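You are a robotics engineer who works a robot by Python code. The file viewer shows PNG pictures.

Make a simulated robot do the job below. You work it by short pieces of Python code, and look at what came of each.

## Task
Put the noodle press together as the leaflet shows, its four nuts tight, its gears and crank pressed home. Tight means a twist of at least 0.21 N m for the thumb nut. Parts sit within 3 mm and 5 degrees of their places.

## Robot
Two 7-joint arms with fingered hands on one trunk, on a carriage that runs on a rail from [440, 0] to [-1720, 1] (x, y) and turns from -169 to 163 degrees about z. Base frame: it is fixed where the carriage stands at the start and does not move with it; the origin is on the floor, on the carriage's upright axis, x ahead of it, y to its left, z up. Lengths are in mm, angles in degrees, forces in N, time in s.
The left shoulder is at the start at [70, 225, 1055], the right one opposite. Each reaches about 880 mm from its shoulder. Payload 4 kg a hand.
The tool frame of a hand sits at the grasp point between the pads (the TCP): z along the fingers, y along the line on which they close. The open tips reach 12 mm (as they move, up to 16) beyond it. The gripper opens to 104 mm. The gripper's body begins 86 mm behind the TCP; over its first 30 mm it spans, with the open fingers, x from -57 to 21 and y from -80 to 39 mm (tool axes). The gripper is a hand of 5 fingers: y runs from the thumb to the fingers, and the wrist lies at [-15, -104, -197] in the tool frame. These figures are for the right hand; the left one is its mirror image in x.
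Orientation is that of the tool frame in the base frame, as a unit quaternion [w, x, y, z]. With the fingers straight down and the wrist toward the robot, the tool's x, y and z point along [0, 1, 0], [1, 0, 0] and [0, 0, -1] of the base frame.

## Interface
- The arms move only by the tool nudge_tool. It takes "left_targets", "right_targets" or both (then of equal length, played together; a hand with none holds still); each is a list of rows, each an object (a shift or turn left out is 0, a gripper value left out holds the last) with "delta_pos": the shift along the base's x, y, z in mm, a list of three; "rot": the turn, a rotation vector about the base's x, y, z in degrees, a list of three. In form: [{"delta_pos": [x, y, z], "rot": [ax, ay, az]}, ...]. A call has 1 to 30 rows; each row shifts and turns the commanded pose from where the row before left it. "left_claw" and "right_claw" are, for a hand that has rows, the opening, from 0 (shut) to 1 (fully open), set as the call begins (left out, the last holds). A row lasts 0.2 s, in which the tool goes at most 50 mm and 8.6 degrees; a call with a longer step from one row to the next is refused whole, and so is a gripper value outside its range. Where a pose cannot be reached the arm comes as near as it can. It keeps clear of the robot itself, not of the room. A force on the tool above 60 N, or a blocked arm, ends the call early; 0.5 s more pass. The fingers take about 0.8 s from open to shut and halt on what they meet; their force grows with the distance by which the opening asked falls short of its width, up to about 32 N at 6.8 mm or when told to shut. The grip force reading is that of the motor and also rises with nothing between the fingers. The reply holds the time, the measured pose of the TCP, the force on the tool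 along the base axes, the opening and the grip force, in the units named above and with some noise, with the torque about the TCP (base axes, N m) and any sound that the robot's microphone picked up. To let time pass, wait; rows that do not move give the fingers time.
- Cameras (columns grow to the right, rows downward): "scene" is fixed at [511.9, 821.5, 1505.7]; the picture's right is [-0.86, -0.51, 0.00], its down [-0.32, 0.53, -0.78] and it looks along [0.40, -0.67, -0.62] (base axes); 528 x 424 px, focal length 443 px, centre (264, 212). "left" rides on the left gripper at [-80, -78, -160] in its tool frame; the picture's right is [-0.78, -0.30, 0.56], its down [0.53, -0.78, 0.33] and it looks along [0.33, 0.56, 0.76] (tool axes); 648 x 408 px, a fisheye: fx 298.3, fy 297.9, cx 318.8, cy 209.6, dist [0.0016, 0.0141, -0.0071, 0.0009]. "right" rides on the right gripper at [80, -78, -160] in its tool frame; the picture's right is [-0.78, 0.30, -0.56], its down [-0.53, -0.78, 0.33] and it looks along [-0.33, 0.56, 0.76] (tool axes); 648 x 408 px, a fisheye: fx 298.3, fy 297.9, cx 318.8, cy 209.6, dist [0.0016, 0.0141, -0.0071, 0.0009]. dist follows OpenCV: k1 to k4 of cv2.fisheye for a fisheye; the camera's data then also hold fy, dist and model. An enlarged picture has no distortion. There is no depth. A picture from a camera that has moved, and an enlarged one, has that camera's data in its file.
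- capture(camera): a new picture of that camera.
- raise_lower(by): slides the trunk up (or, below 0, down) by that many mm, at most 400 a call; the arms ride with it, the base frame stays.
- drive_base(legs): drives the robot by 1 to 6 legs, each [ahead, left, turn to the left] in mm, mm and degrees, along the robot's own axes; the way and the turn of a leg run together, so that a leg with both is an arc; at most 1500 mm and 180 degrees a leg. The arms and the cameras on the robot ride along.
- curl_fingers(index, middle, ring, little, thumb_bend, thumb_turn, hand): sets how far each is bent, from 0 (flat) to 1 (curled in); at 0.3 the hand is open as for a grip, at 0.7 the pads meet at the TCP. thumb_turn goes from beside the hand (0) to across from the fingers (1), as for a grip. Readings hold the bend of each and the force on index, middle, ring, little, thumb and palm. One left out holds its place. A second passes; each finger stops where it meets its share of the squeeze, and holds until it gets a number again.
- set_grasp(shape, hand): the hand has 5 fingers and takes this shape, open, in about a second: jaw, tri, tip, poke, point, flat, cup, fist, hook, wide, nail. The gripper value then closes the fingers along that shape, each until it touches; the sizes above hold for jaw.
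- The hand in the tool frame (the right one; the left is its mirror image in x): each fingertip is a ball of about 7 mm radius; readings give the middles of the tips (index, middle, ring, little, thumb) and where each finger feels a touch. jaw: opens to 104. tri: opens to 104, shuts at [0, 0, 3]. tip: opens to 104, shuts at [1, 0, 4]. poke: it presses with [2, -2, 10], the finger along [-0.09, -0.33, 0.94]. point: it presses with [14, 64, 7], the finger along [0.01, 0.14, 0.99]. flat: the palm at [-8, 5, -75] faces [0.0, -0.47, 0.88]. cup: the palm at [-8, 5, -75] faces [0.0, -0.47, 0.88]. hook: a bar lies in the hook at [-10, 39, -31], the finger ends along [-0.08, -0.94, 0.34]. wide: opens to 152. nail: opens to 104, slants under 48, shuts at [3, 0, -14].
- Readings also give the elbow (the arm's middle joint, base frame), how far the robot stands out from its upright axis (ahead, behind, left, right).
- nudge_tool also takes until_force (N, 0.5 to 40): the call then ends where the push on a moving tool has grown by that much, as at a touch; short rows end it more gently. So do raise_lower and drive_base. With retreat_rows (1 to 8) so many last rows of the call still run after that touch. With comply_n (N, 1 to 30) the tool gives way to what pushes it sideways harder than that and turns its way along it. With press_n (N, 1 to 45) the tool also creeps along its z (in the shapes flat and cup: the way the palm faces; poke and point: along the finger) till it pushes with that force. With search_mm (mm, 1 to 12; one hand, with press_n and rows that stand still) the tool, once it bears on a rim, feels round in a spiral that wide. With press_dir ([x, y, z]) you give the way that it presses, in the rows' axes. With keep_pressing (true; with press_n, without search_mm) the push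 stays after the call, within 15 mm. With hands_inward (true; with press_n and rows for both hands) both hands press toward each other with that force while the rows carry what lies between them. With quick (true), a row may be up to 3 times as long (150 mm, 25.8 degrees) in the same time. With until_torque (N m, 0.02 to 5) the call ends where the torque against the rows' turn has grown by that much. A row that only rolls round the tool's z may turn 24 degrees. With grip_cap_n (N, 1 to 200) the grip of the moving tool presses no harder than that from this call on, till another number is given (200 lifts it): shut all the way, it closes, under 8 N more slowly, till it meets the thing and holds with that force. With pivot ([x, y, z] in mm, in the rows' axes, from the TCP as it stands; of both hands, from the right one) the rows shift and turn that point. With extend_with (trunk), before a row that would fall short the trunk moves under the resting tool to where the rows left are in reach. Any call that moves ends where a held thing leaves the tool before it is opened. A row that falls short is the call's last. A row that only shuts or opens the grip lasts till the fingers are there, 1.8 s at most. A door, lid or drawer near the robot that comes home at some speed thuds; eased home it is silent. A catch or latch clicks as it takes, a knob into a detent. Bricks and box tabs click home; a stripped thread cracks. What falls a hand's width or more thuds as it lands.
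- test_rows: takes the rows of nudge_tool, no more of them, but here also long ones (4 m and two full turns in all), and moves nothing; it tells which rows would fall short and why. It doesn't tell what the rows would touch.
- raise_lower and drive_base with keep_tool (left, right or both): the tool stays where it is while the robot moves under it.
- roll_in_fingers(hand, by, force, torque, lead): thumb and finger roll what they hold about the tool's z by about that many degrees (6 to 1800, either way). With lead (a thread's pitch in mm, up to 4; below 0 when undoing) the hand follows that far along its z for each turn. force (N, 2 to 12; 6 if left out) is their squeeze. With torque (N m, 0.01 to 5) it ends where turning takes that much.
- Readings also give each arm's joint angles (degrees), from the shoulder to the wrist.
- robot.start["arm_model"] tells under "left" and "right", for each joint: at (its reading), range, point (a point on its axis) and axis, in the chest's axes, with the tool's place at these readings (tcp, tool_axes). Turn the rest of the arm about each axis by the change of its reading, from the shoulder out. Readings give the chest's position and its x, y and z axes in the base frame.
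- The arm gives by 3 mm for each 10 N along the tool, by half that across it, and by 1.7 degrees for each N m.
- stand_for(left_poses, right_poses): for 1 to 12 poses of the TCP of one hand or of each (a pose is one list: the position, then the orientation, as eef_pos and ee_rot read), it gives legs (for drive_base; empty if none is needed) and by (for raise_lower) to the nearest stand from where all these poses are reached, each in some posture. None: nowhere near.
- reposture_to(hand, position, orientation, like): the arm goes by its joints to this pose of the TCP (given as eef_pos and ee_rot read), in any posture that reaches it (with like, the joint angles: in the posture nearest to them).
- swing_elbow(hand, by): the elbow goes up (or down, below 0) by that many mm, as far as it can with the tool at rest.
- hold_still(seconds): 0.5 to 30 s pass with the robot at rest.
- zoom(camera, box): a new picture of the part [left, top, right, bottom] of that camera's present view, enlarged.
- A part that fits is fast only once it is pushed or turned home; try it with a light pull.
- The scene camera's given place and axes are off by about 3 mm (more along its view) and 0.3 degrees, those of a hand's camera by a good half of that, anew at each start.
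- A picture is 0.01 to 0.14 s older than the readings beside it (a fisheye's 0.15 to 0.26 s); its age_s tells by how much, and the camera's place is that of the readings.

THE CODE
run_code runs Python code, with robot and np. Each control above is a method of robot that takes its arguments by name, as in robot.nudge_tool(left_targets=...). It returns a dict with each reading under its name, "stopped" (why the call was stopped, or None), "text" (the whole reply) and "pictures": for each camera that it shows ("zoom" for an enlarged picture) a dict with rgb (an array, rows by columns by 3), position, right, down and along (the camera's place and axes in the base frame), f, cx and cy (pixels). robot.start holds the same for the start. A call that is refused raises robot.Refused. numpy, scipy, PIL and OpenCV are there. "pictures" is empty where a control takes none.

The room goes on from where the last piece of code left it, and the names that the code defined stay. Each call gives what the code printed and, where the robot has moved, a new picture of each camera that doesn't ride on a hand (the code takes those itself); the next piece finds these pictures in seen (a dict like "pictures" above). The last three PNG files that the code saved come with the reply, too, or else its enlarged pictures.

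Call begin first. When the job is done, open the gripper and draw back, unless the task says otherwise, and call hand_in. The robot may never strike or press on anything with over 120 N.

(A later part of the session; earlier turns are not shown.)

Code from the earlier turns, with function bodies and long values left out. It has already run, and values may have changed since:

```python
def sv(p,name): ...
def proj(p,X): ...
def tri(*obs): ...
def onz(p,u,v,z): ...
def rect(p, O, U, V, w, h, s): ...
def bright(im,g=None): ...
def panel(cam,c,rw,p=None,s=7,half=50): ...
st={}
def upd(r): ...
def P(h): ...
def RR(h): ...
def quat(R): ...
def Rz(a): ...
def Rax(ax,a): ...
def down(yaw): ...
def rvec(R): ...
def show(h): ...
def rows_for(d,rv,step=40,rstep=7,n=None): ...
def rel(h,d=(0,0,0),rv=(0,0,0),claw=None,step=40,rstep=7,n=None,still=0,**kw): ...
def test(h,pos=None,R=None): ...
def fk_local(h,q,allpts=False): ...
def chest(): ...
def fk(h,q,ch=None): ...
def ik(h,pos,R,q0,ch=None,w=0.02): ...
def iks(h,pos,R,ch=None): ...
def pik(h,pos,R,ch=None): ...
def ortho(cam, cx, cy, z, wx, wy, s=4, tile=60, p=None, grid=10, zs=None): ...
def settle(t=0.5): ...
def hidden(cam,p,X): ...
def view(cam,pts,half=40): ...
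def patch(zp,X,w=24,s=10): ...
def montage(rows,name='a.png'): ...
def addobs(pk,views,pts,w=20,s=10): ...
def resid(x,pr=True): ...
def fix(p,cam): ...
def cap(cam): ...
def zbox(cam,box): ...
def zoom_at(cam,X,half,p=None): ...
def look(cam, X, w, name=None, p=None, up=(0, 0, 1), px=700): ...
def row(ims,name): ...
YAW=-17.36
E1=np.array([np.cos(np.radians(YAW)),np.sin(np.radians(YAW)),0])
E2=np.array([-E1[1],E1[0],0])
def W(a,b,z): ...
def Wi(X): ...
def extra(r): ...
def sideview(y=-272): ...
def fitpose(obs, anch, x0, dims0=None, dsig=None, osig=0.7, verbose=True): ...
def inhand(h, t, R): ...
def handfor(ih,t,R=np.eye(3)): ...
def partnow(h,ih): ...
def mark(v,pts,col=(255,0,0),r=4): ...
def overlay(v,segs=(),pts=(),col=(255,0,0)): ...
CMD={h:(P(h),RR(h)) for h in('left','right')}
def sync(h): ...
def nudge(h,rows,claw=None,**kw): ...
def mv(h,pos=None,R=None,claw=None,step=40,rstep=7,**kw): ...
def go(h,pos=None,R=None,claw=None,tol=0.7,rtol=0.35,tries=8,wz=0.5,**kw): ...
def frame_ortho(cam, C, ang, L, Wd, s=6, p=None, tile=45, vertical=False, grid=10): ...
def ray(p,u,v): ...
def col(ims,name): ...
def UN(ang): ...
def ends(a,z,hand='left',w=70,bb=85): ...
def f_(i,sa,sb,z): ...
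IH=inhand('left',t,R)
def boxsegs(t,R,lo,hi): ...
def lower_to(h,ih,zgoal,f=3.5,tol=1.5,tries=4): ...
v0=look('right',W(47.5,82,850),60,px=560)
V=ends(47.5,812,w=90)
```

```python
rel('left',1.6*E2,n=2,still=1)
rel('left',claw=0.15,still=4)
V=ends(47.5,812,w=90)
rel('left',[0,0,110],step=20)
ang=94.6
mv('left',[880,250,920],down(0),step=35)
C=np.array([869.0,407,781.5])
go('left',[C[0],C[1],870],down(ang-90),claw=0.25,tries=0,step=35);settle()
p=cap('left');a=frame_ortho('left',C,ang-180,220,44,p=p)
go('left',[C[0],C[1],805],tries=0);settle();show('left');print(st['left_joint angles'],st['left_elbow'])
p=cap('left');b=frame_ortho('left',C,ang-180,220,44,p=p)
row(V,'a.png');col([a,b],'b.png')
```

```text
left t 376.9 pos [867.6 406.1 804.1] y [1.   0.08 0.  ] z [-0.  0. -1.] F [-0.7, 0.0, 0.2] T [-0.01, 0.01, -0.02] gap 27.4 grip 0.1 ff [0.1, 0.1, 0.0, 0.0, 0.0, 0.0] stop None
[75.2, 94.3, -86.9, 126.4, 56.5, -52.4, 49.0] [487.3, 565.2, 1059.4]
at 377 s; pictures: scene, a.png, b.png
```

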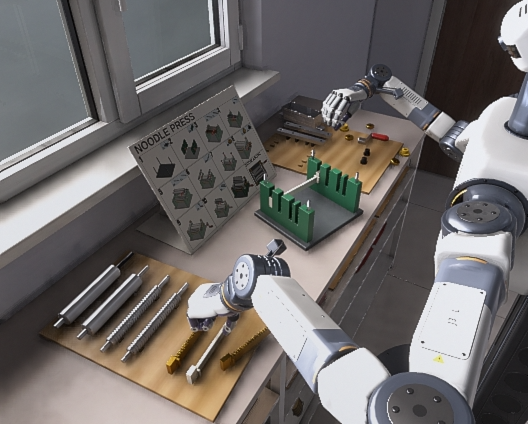

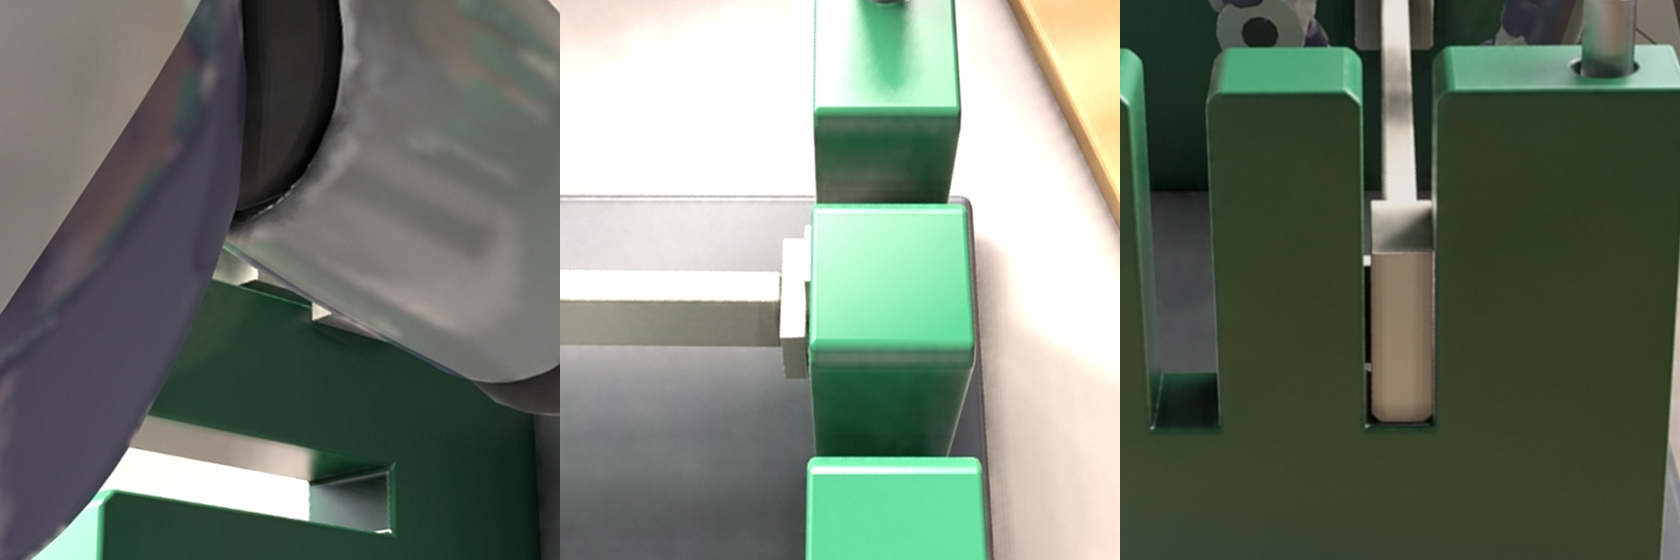

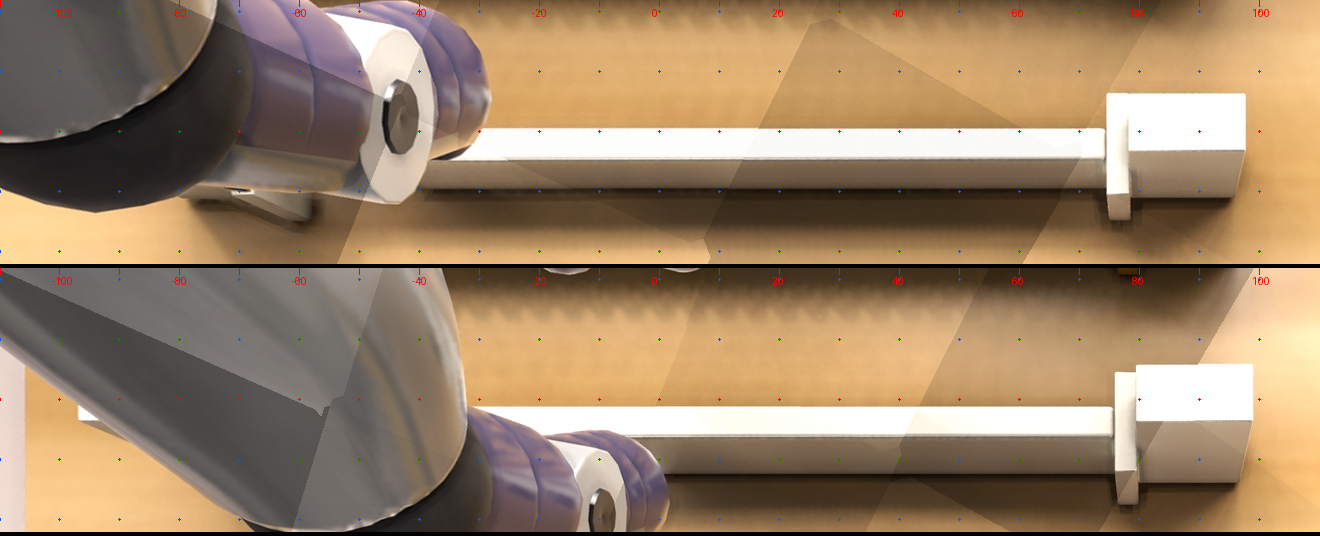

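```python
def grab_bar(C,ang,ztcp,cap_n=12,h='left'):
    mv(h,[C[0],C[1],ztcp+25],down(ang-90),step=15)
    mv(h,[C[0],C[1],ztcp],step=6,until_force=4)
    go(h,[C[0],C[1],ztcp],tries=3,tol=1.0,wz=1);show(h)
    rel(h,claw=0,still=5,grip_cap_n=cap_n);show(h);print(st[h+'_fingertips'])
    rel(h,[0,0,20],step=5,still=1);show(h)
def carry(a,z,yaw=YAW,h='left'):
    p=CMD[h][0];mv(h,[p[0],p[1],925],step=25)
    mv(h,W(a,0,925),down(yaw),step=25,rstep=5)
    mv('right',W(a+80,-230,890))
    go(h,W(a,0,z),tries=0,step=15);settle();show(h);print(st[h+'_fingertips'])
def ends(a,z,hand='left',w=60,bb=85):
    p=cap(hand);pr=cap('right')
    V=[look(hand,W(a,bb,z),w,p=p,px=600,up=E1),look(hand,W(a,-bb,z),w,p=p,px=600,up=E1),look('right',W(a,bb,z),w,p=pr,px=600),look('right',W(a,-bb,z),w,p=pr,px=600)]
    montage([[V[0]['rgb'],V[1]['rgb']],[V[2]['rgb'],V[3]['rgb']]]);return V
U,N=UN(ang-180);C2=C+0.6*U+1.2*N
grab_bar(C2,ang,765.5)
carry(13.5,878,YAW+1)
V=ends(13.5,863)
```

```text
left t 381.7 pos [869.6 406.7 765.3] y [1.   0.08 0.  ] z [-0.  0. -1.] F [-0.5, -0.7, 0.2] T [0.01, -0.03, -0.01] gap 27.6 grip 0.0 ff [0.0, 0.0, 0.0, 0.1, 0.1, 0.1] stop None
left t 384.3 pos [869.5 406.6 765.2] y [1.   0.08 0.  ] z [ 0.  0. -1.] F [0.4, -0.2, -0.6] T [-0.02, -0.03, -0.03] gap 3.6 grip 12.1 ff [5.3, 4.6, 0.1, 0.0, 9.7, 0.0] stop None
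[[-8.4, 4.7, 3.8], [9.2, 6.6, 3.1], [25.5, -5.3, -64.1], [35.7, -5.6, -69.3], [0.1, -11.4, 2.5]]
left t 385.5 pos [869.6 405.6 785.2] y [1.   0.08 0.  ] z [ 0.  0. -1.] F [-0.3, -0.2, -0.6] T [0.0, 0.0, 0.03] gap 3.2 grip 12.0 ff [5.3, 4.4, 0.1, 0.0, 9.6, 0.0] stop None
left t 394.3 pos [913.4 -71.4 875.6] y [ 0.96 -0.28  0.  ] z [ 0.  0. -1.] F [-0.4, -0.3, -0.3] T [0.04, 0.01, 0.0] gap 3.2 grip 12.2 ff [5.1, 4.5, 0.0, 0.1, 9.6, 0.0] stop None
[[-8.4, 4.7, 3.8], [9.2, 6.6, 3.1], [23.8, -3.1, -65.6], [37.2, -5.0, -71.3], [0.1, -11.4, 2.5]]
at 394 s; pictures: scene, a.png
```

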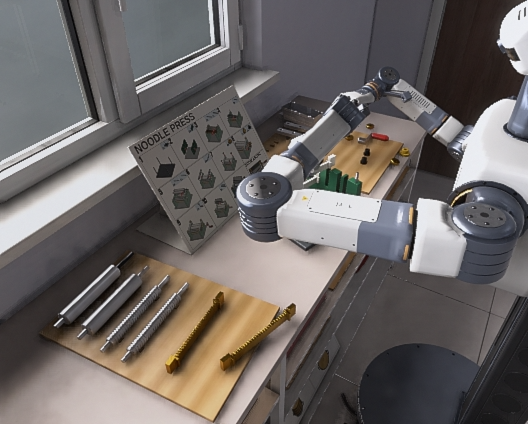

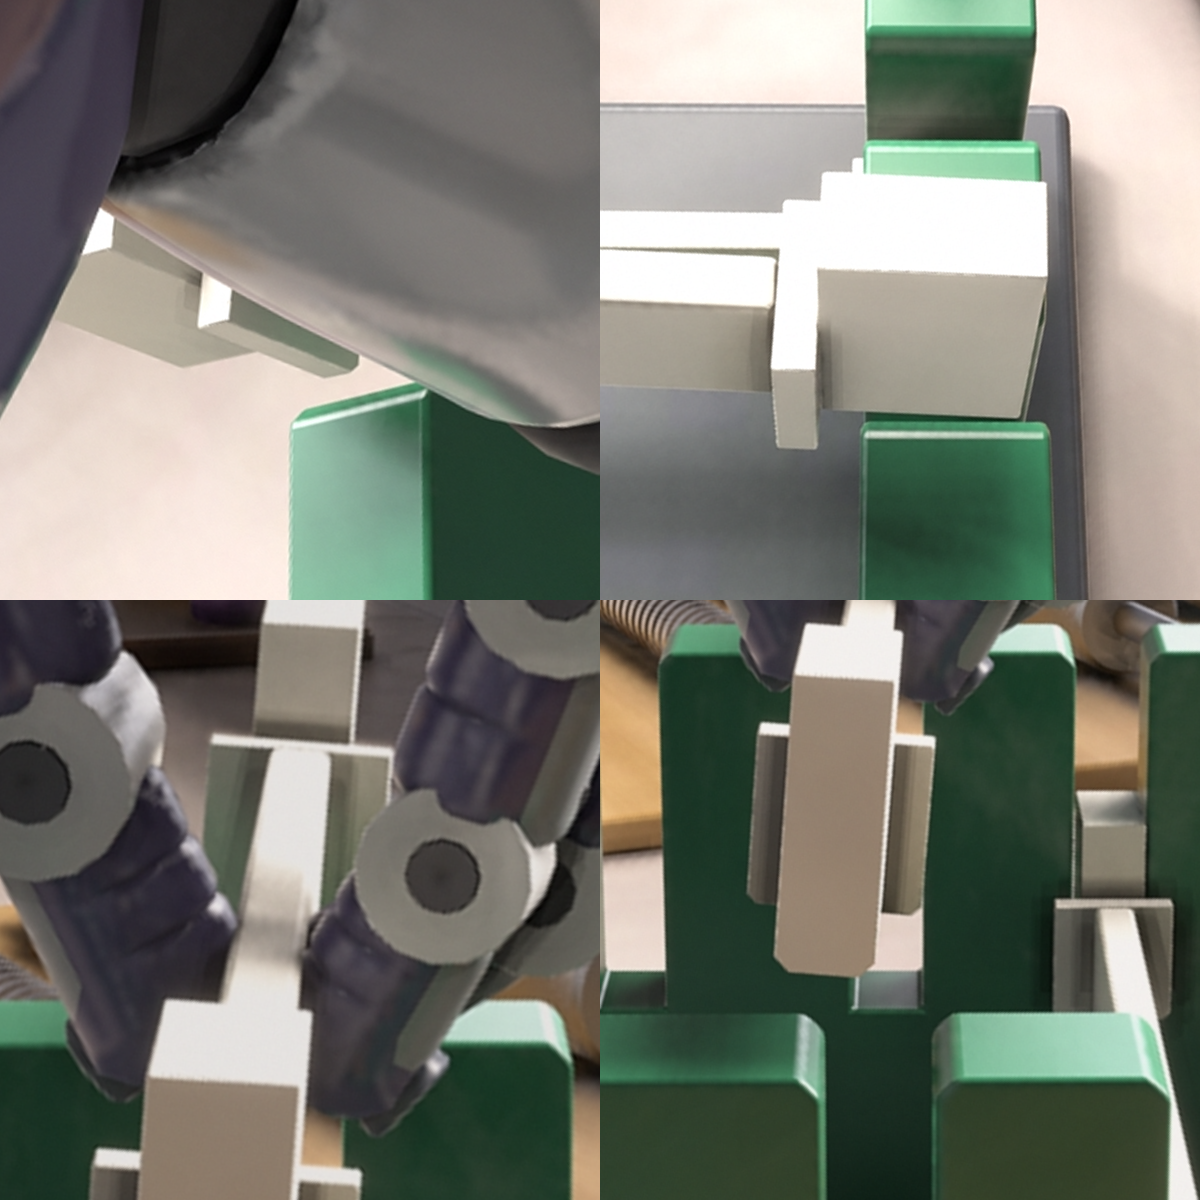

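```python
hL,bw,hS,co,cw,ch=97.6,4.95,29.8,78.1,9.0,18.0
obs=[(V[0],'L',112,247,(-bw,co,hS)),(V[0],'L',184,367,(-bw,hL,1.5)),(V[0],'L',198,328,(-cw,co,ch)),
(V[1],'L',447,277,(-bw,-hL,hS)),(V[1],'L',218,269,(-bw,-co,hS)),(V[1],'L',446,183,(bw,-hL,hS)),(V[1],'L',420,418,(-bw,-hL,1.5)),(V[1],'L',216,370,(-cw,-co,ch)),
(V[2],'R',261,22,(-bw,co,hS)),(V[2],'R',363,29,(bw,co,hS)),(V[2],'R',212,135,(-cw,co,ch)),
(V[3],'R',193,75,(-bw,-hL,hS)),(V[3],'R',295,82,(bw,-hL,hS)),(V[3],'R',223,375,(0,-hL,0))]
anch=[(V[1],'L',262,423,(8,-80.2,848)),(V[1],'L',449,424,(8,-99.5,848)),(V[0],'L',428,384,(8,80.2,848)),(V[3],'R',225,490,(8,-99.5,848)),(V[3],'R',335,490,(19,-99.5,848)),(V[3],'R',287,410,(13.5,80.2,793.4))]
t,R,_=fitpose(obs,anch,[13,0,860,0,0,0],osig=1.5)
print('ends',t+R@[0,90,0],t+R@[0,-90,0],'tcp',Wi(P('left')))
IH=inhand('left',t,R)
pos,Rh=handfor(IH,[13.5,0,854]);go('left',pos,Rh,step=4,rstep=1.5,tries=3,tol=0.8);print(partnow('left',IH))
V=ends(13.5,860)
```

```text
pose [ 11.69   1.57 860.89   1.13   4.03  -2.13] dims [] off ['L', 'R'] [ 2.38  0.26 -1.73  1.51 -1.48  0.57] res [0.3  0.13 0.16 0.18 0.12 0.39 0.05 0.28 0.23 0.1  0.2  0.13 0.14 0.12 0.5  0.63 0.6  0.39 0.42 0.95]
ends [ 15.1   91.49 862.55] [  8.28 -88.35 859.23] tcp [ 13.62  -0.4  875.6 ]
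(array([ 15.03,  -0.82, 852.26]), array([ 0.25, -0.13,  0.14]))
at 399 s; pictures: scene, a.png
```

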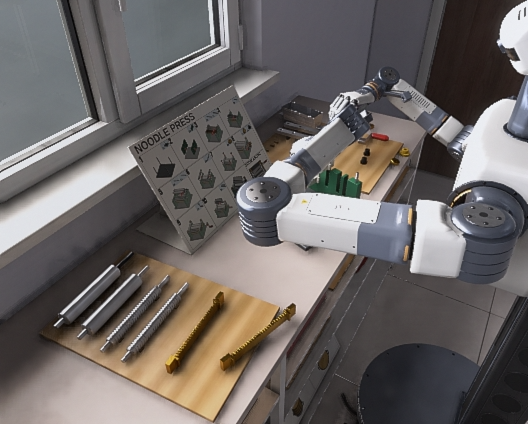

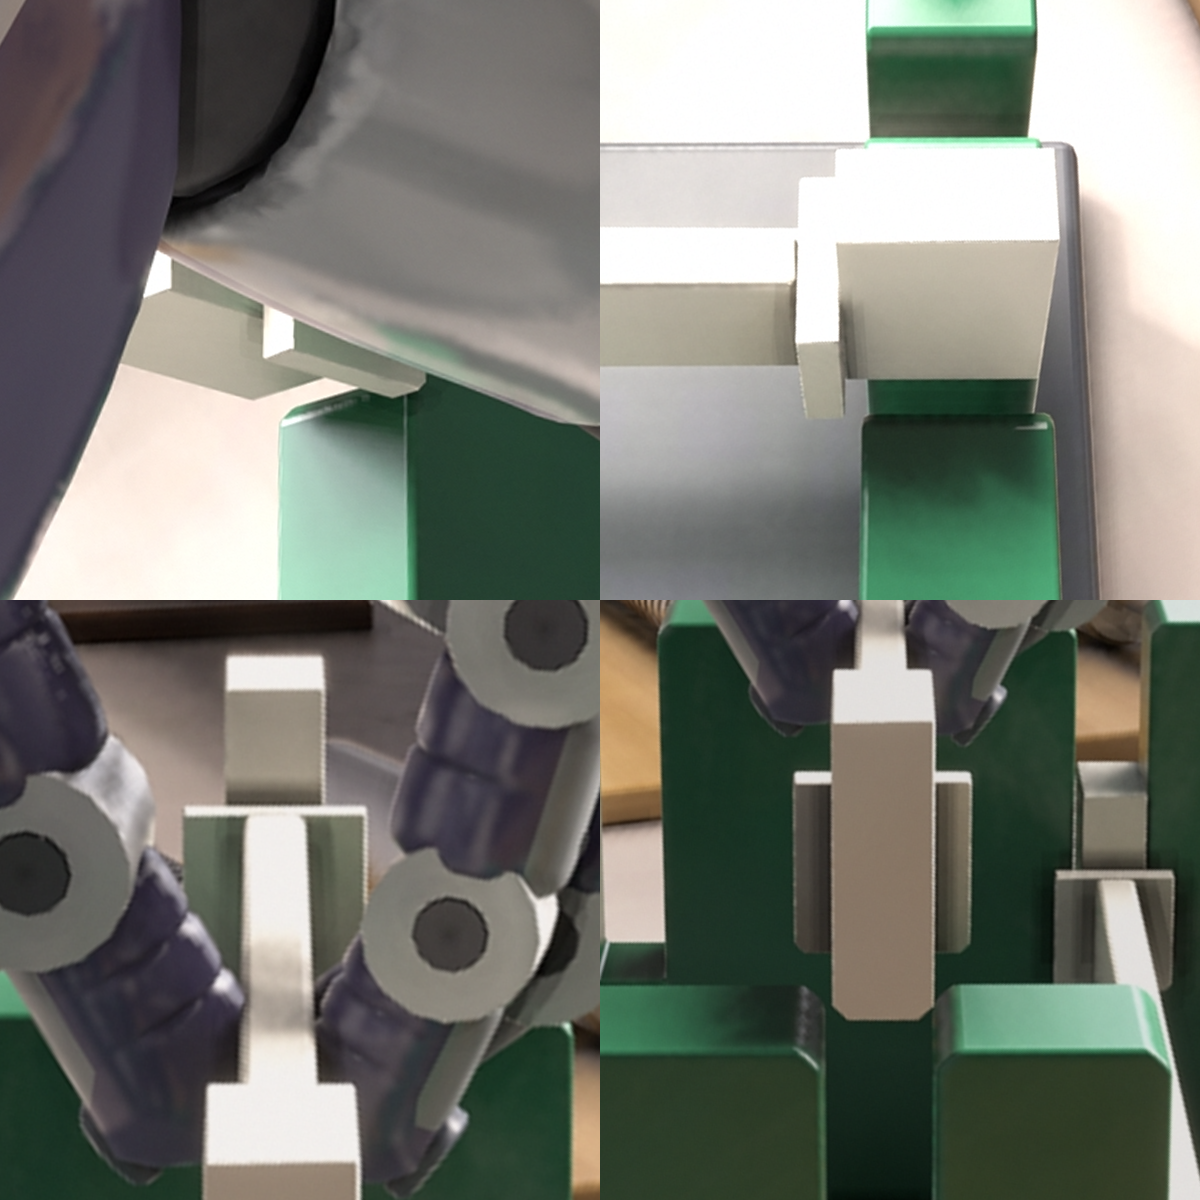

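```python
t0=partnow('left',IH)[0]
rel('left',[0,0,-7]+(CMD['left'][0]-P('left'))*[-1,-1,0]+0.4*E1,[0,0,-0.55],n=4,still=2);print(partnow('left',IH),st['left_wrist_force'],st['left_torque'])
V=ends(13.5,855)
```

```text
(array([ 15.58,  -2.21, 845.36]), array([ 0.26, -0.14, -0.27])) [-0.9, 0.7, -0.6] [-0.05, 0.01, 0.0]
at 400 s; pictures: scene, a.png
```

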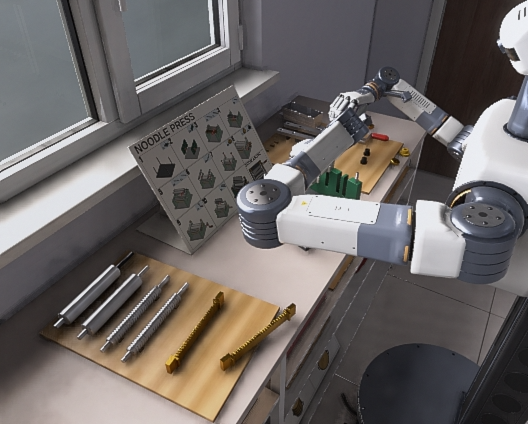

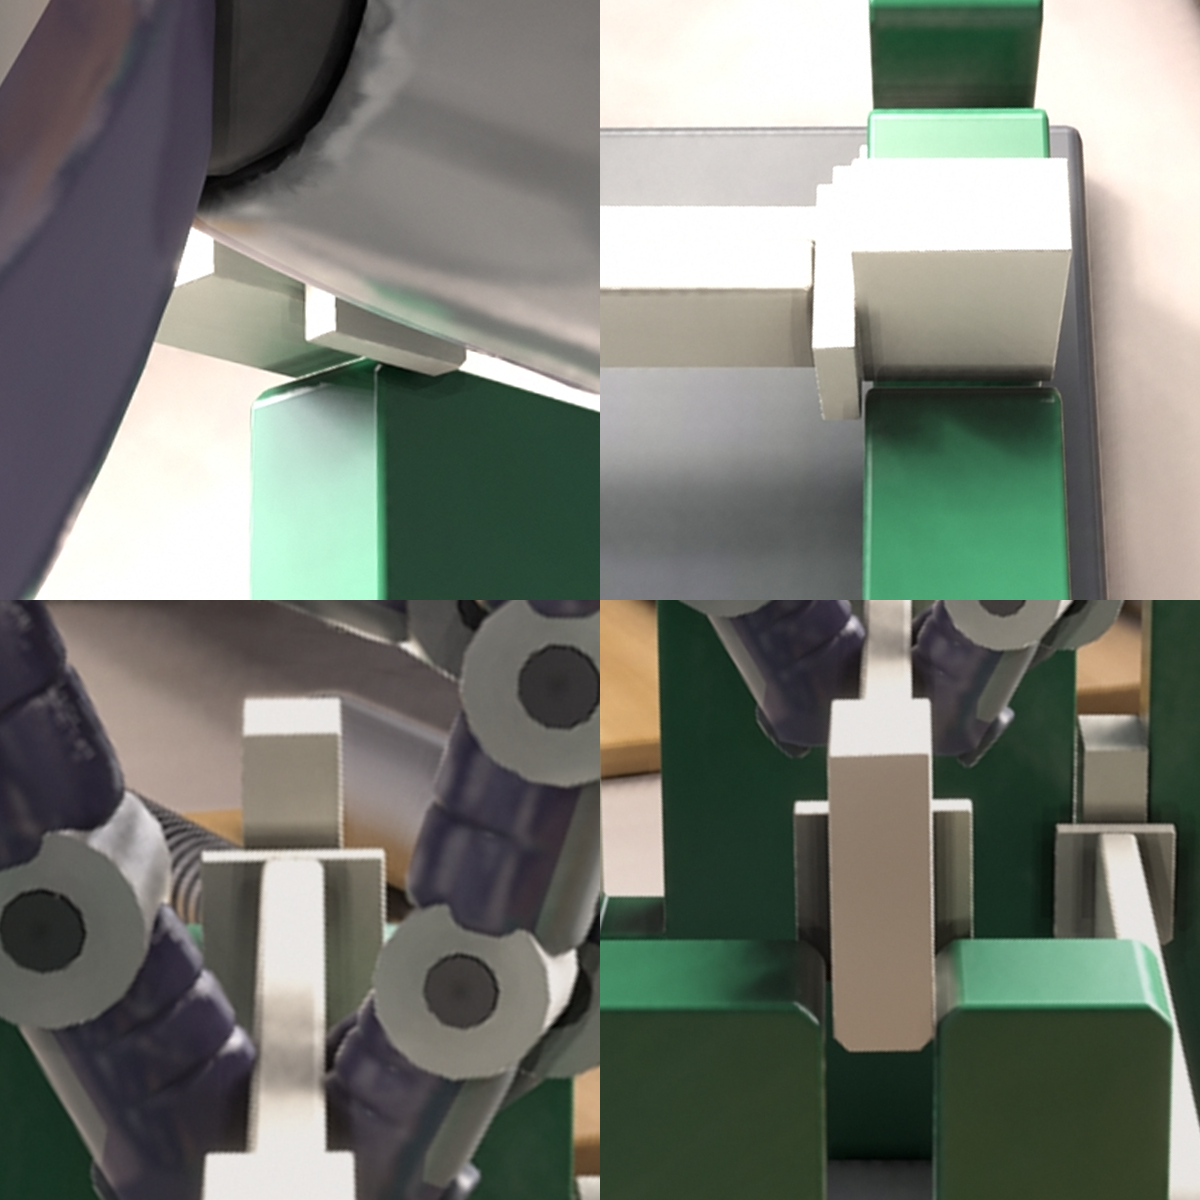

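```python
rel('left',[0,0,-6]+1.2*E2-0.4*E1,n=4,until_force=3)
lower_to('left',IH,793.4)
V=ends(13.5,812,w=80)
```

```text
>> stopped in row 5 (left hand): the force on the tool changed by as much as was asked; the commanded pose now lies on the row's line, as far along as the tool got
(array([ 15.15,  -0.14, 793.56]), array([ 0.27, -0.14, -0.43])) [-0.4, -0.1, -0.2] [-0.02, 0.0, -0.01]
at 406 s; pictures: scene, a.png
```

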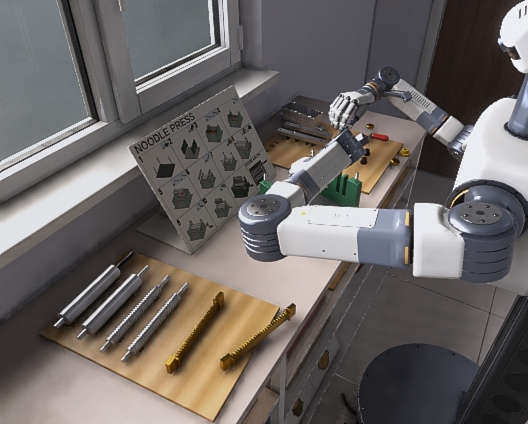

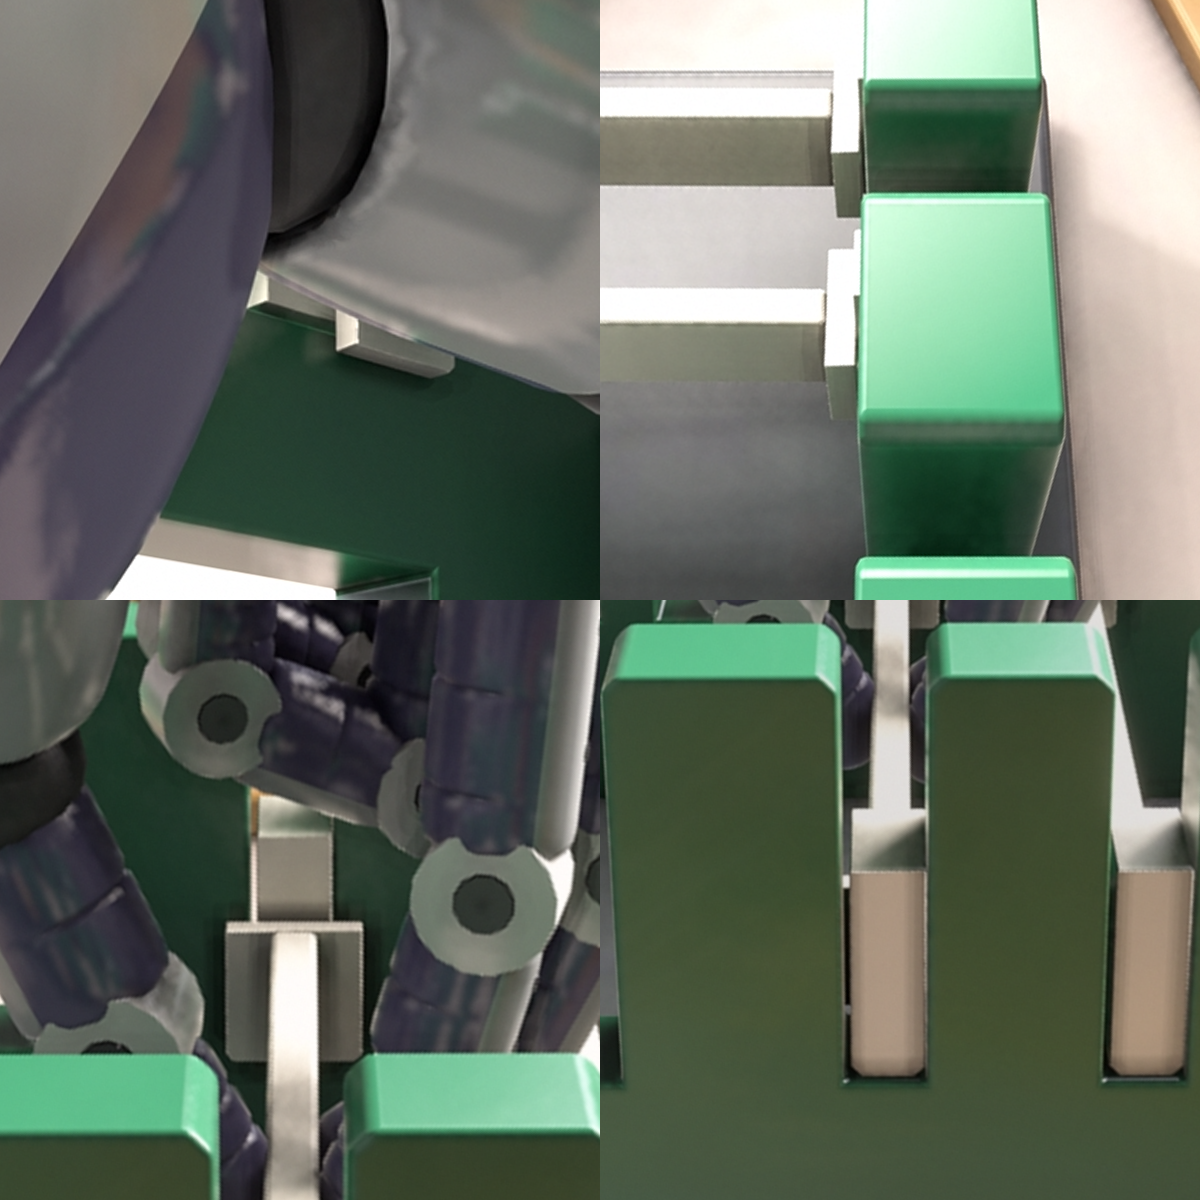

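```python
rel('left',claw=0.14,still=4)
rel('left',[0,0,110],step=20)
mv('left',[900,250,920],down(0),step=35)
ang=94.7;C=np.array([914,411,781.5])
go('left',[C[0],C[1],870],down(ang-90),claw=0.25,tries=0,step=35);settle()
p=cap('left');a=frame_ortho('left',C,ang-180,220,44,p=p)
go('left',[C[0],C[1],808],tries=0);settle();show('left')
p=cap('left');b=frame_ortho('left',C,ang-180,220,44,p=p)
col([a,b],'b.png')
```

```text
left t 415.8 pos [914.6 411.8 808.7] y [1.   0.07 0.  ] z [ 0. -0. -1.] F [0.6, -0.6, -0.6] T [0.01, 0.02, 0.01] gap 22.4 grip 0.0 ff [0.0, 0.0, 0.0, 0.0, 0.0, 0.1] stop None
at 416 s; pictures: scene, b.png
```

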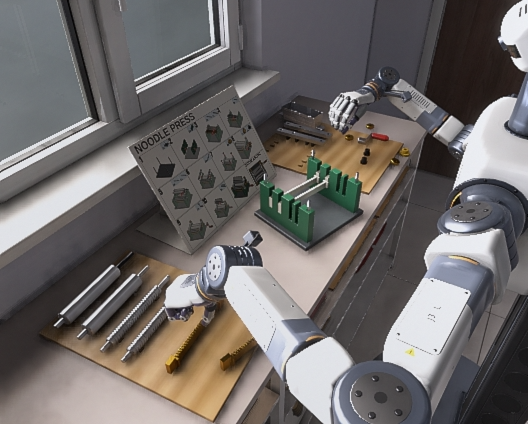

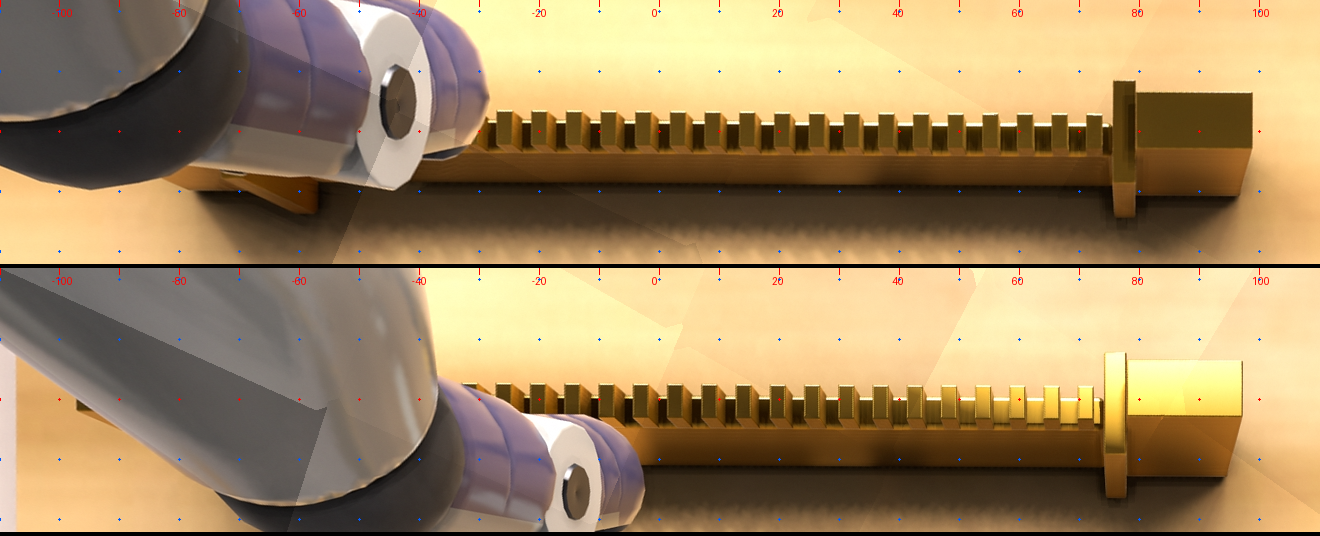

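```python
U,N=UN(ang-180);C2=C+0.2*U+2.1*N
grab_bar(C2,ang-0.3,768,cap_n=15)
carry(-26.7,880,YAW-0.5)
V=ends(-26.7,865)
```

```text
left t 418.8 pos [916.7 411.4 768.6] y [1.   0.07 0.  ] z [ 0. -0. -1.] F [-0.4, 0.5, -1.2] T [0.02, 0.0, 0.0] gap 22.4 grip 0.1 ff [0.1, 0.0, 0.1, 0.0, 0.1, 0.1] stop None
left t 421.1 pos [916.6 411.5 768.6] y [1.   0.08 0.  ] z [ 0. -0. -1.] F [-0.5, 0.5, -0.7] T [-0.03, -0.01, 0.05] gap 0.0 grip 14.8 ff [9.9, 5.2, 0.1, 0.0, 15.2, 0.0] stop None
[[-9.9, 7.7, 5.0], [9.9, 8.2, 4.7], [25.3, -6.1, -63.7], [36.8, -6.3, -70.1], [0.3, -8.3, 2.9]]
left t 422.3 pos [916.3 410.9 788. ] y [1.   0.07 0.  ] z [ 0. -0. -1.] F [0.5, -0.3, -2.4] T [-0.01, 0.02, -0.03] gap 0.0 grip 14.9 ff [8.6, 6.7, 0.1, 0.0, 15.3, 0.0] stop None
left t 430.8 pos [875.5 -57.8 880.1] y [ 0.95 -0.31 -0.  ] z [-0.  0. -1.] F [0.3, 1.0, -2.1] T [0.0, -0.01, 0.02] gap 0.0 grip 15.4 ff [8.9, 6.5, 0.1, 0.0, 15.1, 0.0] stop None
[[-9.6, 7.1, 4.9], [9.7, 8.2, 3.5], [25.5, -4.3, -66.1], [37.3, -6.2, -70.9], [0.6, -8.1, 2.5]]
at 431 s; pictures: scene, a.png
```

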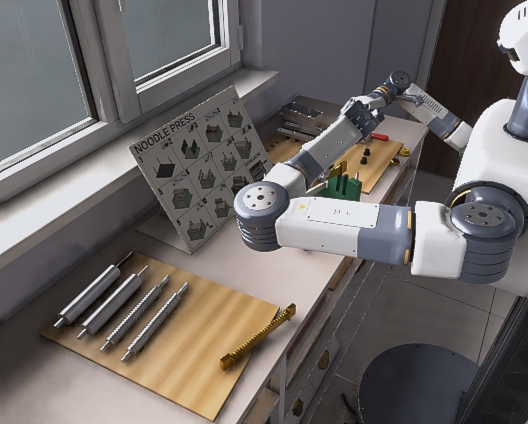

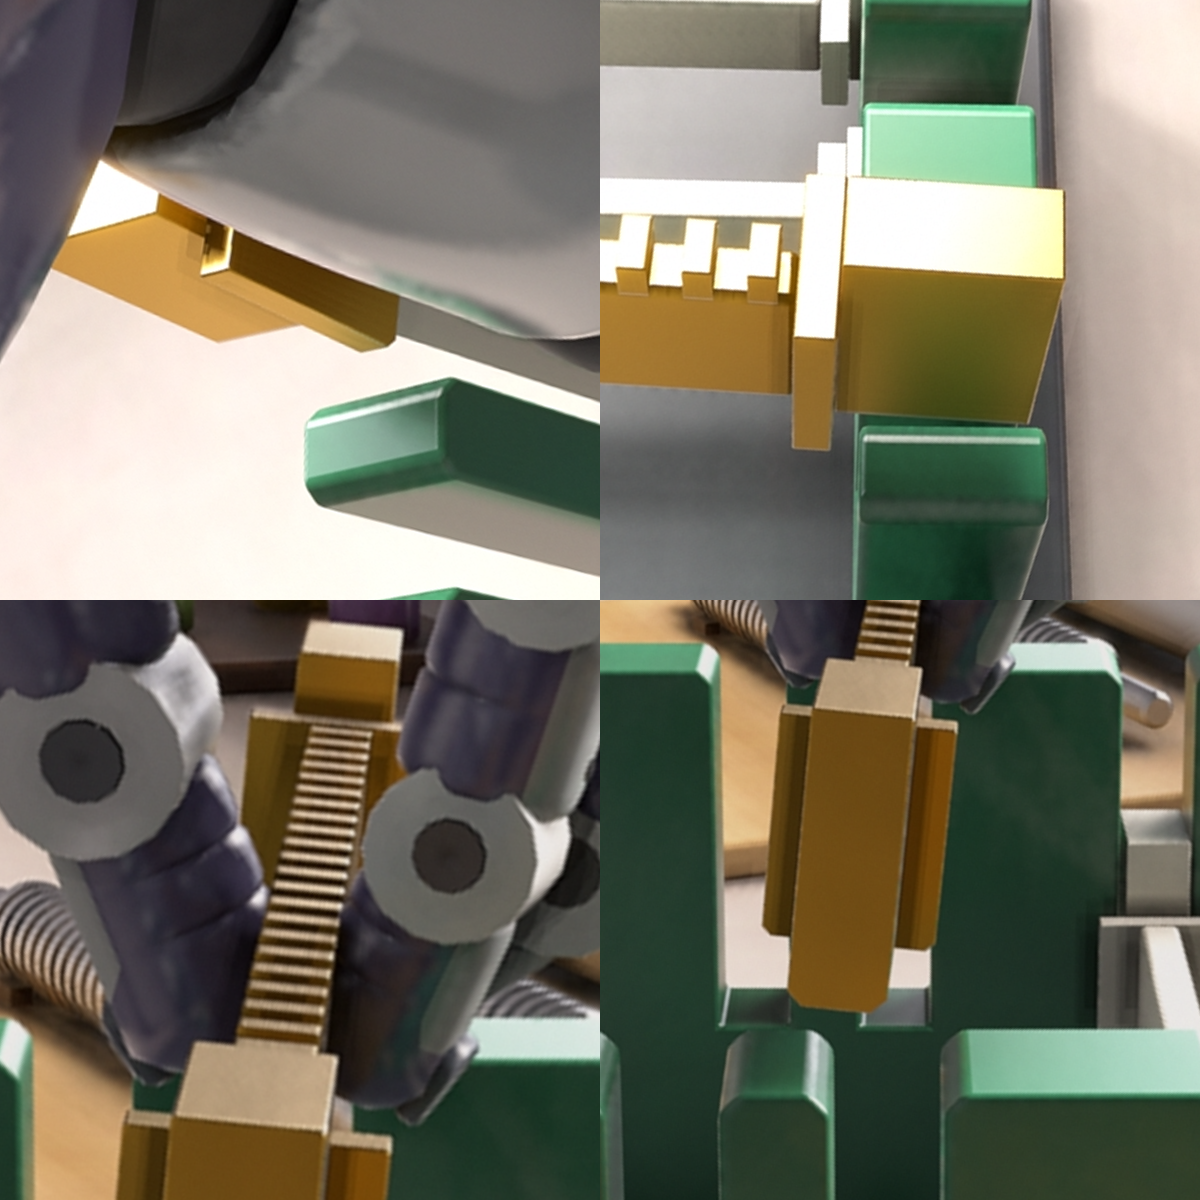

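```python
def fitbar(V,a,pk,an,chh,x0z=865):
    pts={'0tni':(0,(-bw,co,hS)),'0bno':(0,(-bw,hL,1.5)),'0c':(0,(-cw,co,chh)),'1tno':(1,(-bw,-hL,hS)),'1tni':(1,(-bw,-co,hS)),'1tfo':(1,(bw,-hL,hS)),'1bno':(1,(-bw,-hL,1.5)),'1c':(1,(-cw,-co,chh)),
    '2n':(2,(-bw,co,hS)),'2f':(2,(bw,co,hS)),'2c':(2,(-cw,co,chh)),'3n':(3,(-bw,-hL,hS)),'3f':(3,(bw,-hL,hS)),'3b':(3,(0,-hL,0))}
    aps={'0':(0,(a-5.5,80.2,848)),'1i':(1,(a-5.5,-80.2,848)),'1o':(1,(a-5.5,-99.5,848)),'3n':(3,(a-5.5,-99.5,848)),'3f':(3,(a+5.5,-99.5,848)),'3b':(3,(a,80.2,793.4))}
    mk=lambda D,k,uv:(V[D[k][0]],'L' if D[k][0]<2 else 'R',uv[0]%600,uv[1]%600,D[k][1])
    t,R,_=fitpose([mk(pts,k,uv) for k,uv in pk.items()],[mk(aps,k,uv) for k,uv in an.items()],[a,0,x0z,0,0,0],osig=1.5)
    print('ends',t+R@[0,90,0],t+R@[0,-90,0],'tcp',Wi(P('left')));return t,R
t,R=fitbar(V,-26.7,{'0tni':(158,208),'0bno':(218,342),'0c':(201,276),'1tno':(463,279),'1tni':(244,265),'1tfo':(464,190),'1bno':(429,423),'1c':(235,338),'2n':(298,53),'2f':(401,60),'2c':(251,109),'3n':(213,109),'3f':(315,116),'3b':(237,410)},
 {'0':(449,378),'1i':(261,428),'1o':(444,429),'3n':(233,505),'3f':(342,505),'3b':(296,427)},24.5)
IH=inhand('left',t,R)
pos,Rh=handfor(IH,[-26.7,0,854]);go('left',pos,Rh,step=4,rstep=1.5,tries=3,tol=0.8);print(partnow('left',IH))
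V=ends(-26.7,860)
```

```text
pose [-27.01   0.45 859.49   1.23   4.8   -2.74] dims [] off ['L', 'R'] [ 1.65  0.76 -0.82  0.45 -1.82  0.46] res [0.66 0.42 0.45 0.24 0.3  0.4  0.07 0.2  0.22 0.25 0.7  0.26 0.31 0.2  0.92 0.71 0.63 0.42 0.57 1.07]
ends [-22.64  90.32 861.24] [-31.38 -89.43 857.74] tcp [-26.61   1.27 880.1 ]
(array([-27.39,   0.01, 854.36]), array([-0.16, -0.17, -0.06]))
at 433 s; pictures: scene, a.png
```

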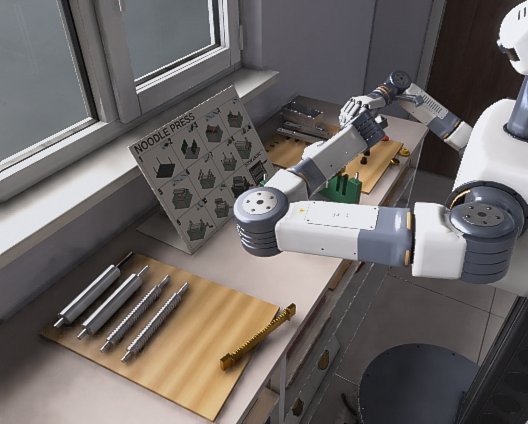

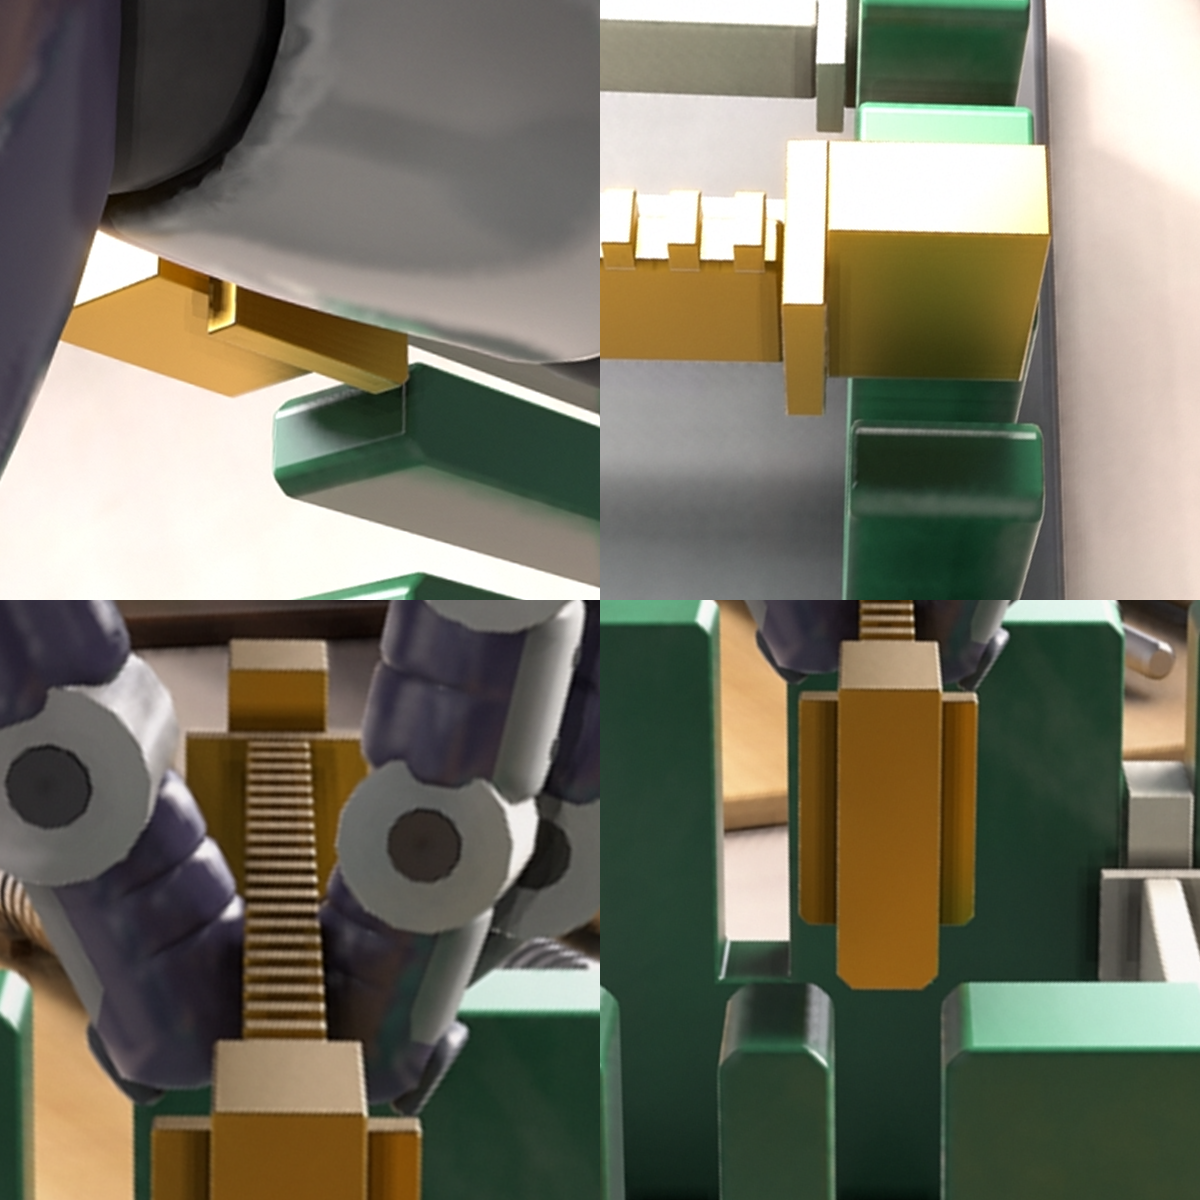

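```python
def trim(dl,dr,db,dz,h='left'):
    # shift the left end by dl, the right end by dr along E1, relative to the present measured pose
    pos=P(h)+(dl+dr)/2*E1+db*E2+[0,0,dz];R=Rz(-np.degrees((dl-dr)/180))@RR(h)
    mv(h,pos,R,n=4,still=2);print(partnow(h,IH),st[h+'_wrist_force'],st[h+'_torque'])
trim(2.3,0,-0.5,-9)
V=ends(-26.7,855)
```

```text
(array([-27.42,   1.22, 844.15]), array([ 0.02,  0.01, -1.11])) [-0.4, 0.5, -2.5] [0.08, -0.02, 0.01]
at 434 s; pictures: scene, a.png
```

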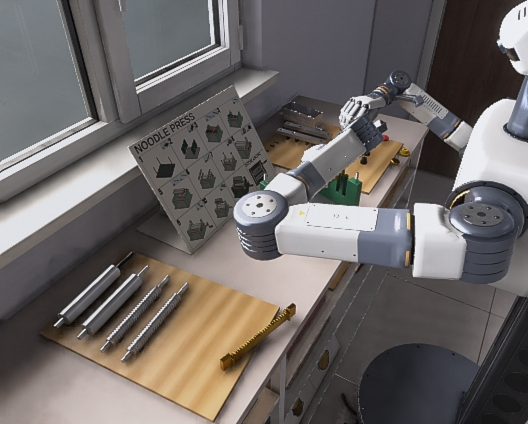

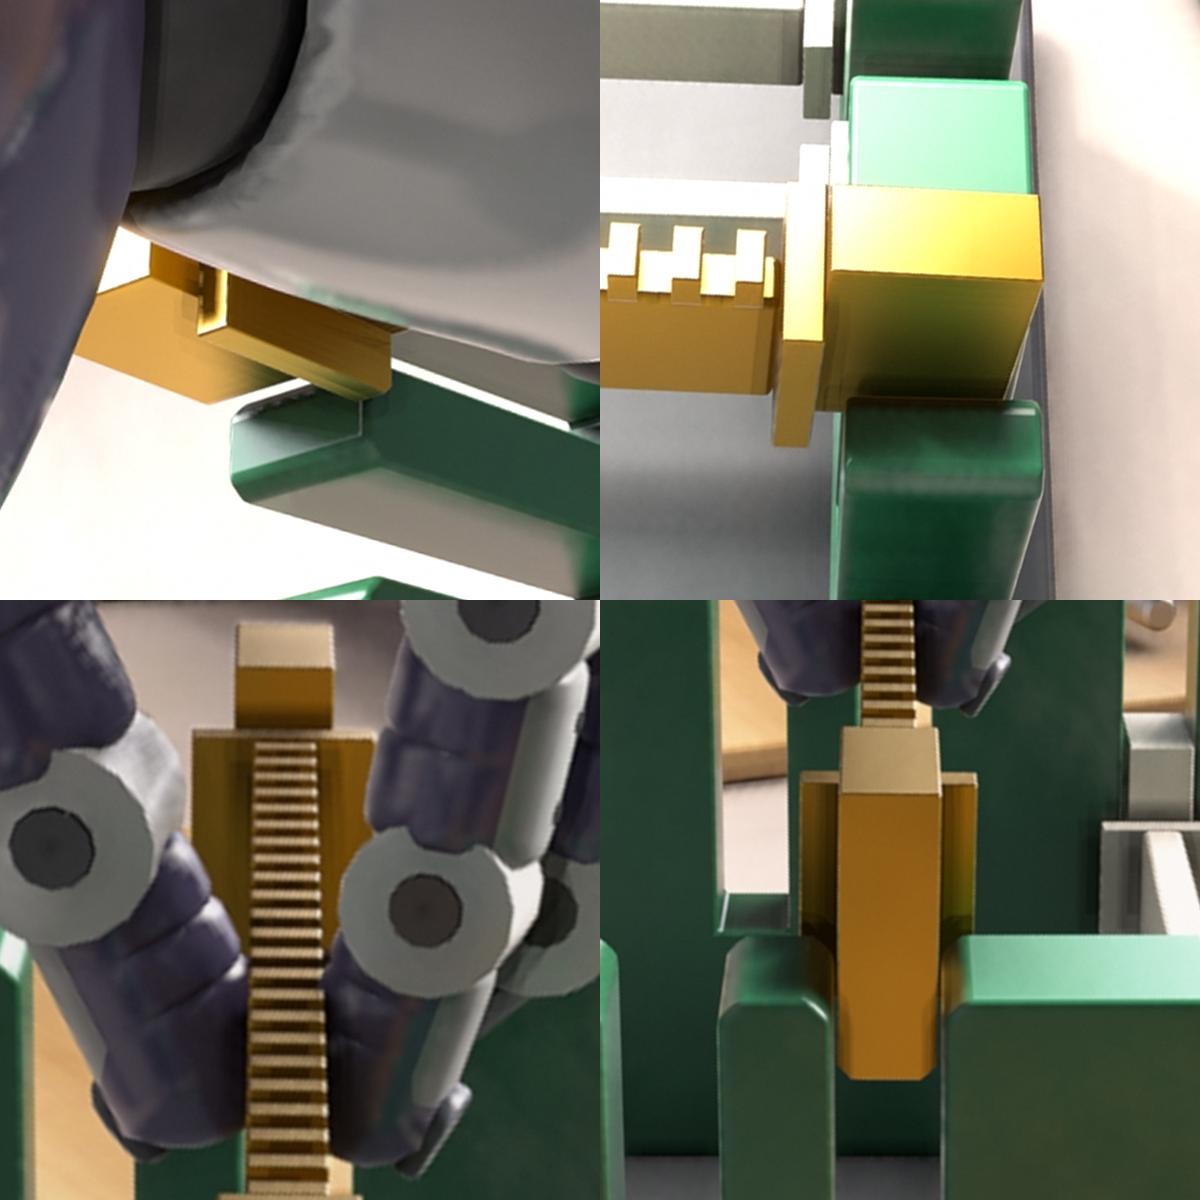

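```python
trim(1.5,0.3,-2.2,1.0)
V=ends(-26.7,855)
```

```text
(array([-25.27,   1.21, 843.55]), array([ 0.23, -0.13, -1.67])) [0.9, -0.9, -1.1] [0.07, 0.01, 0.06]
at 436 s; pictures: scene, a.png
```

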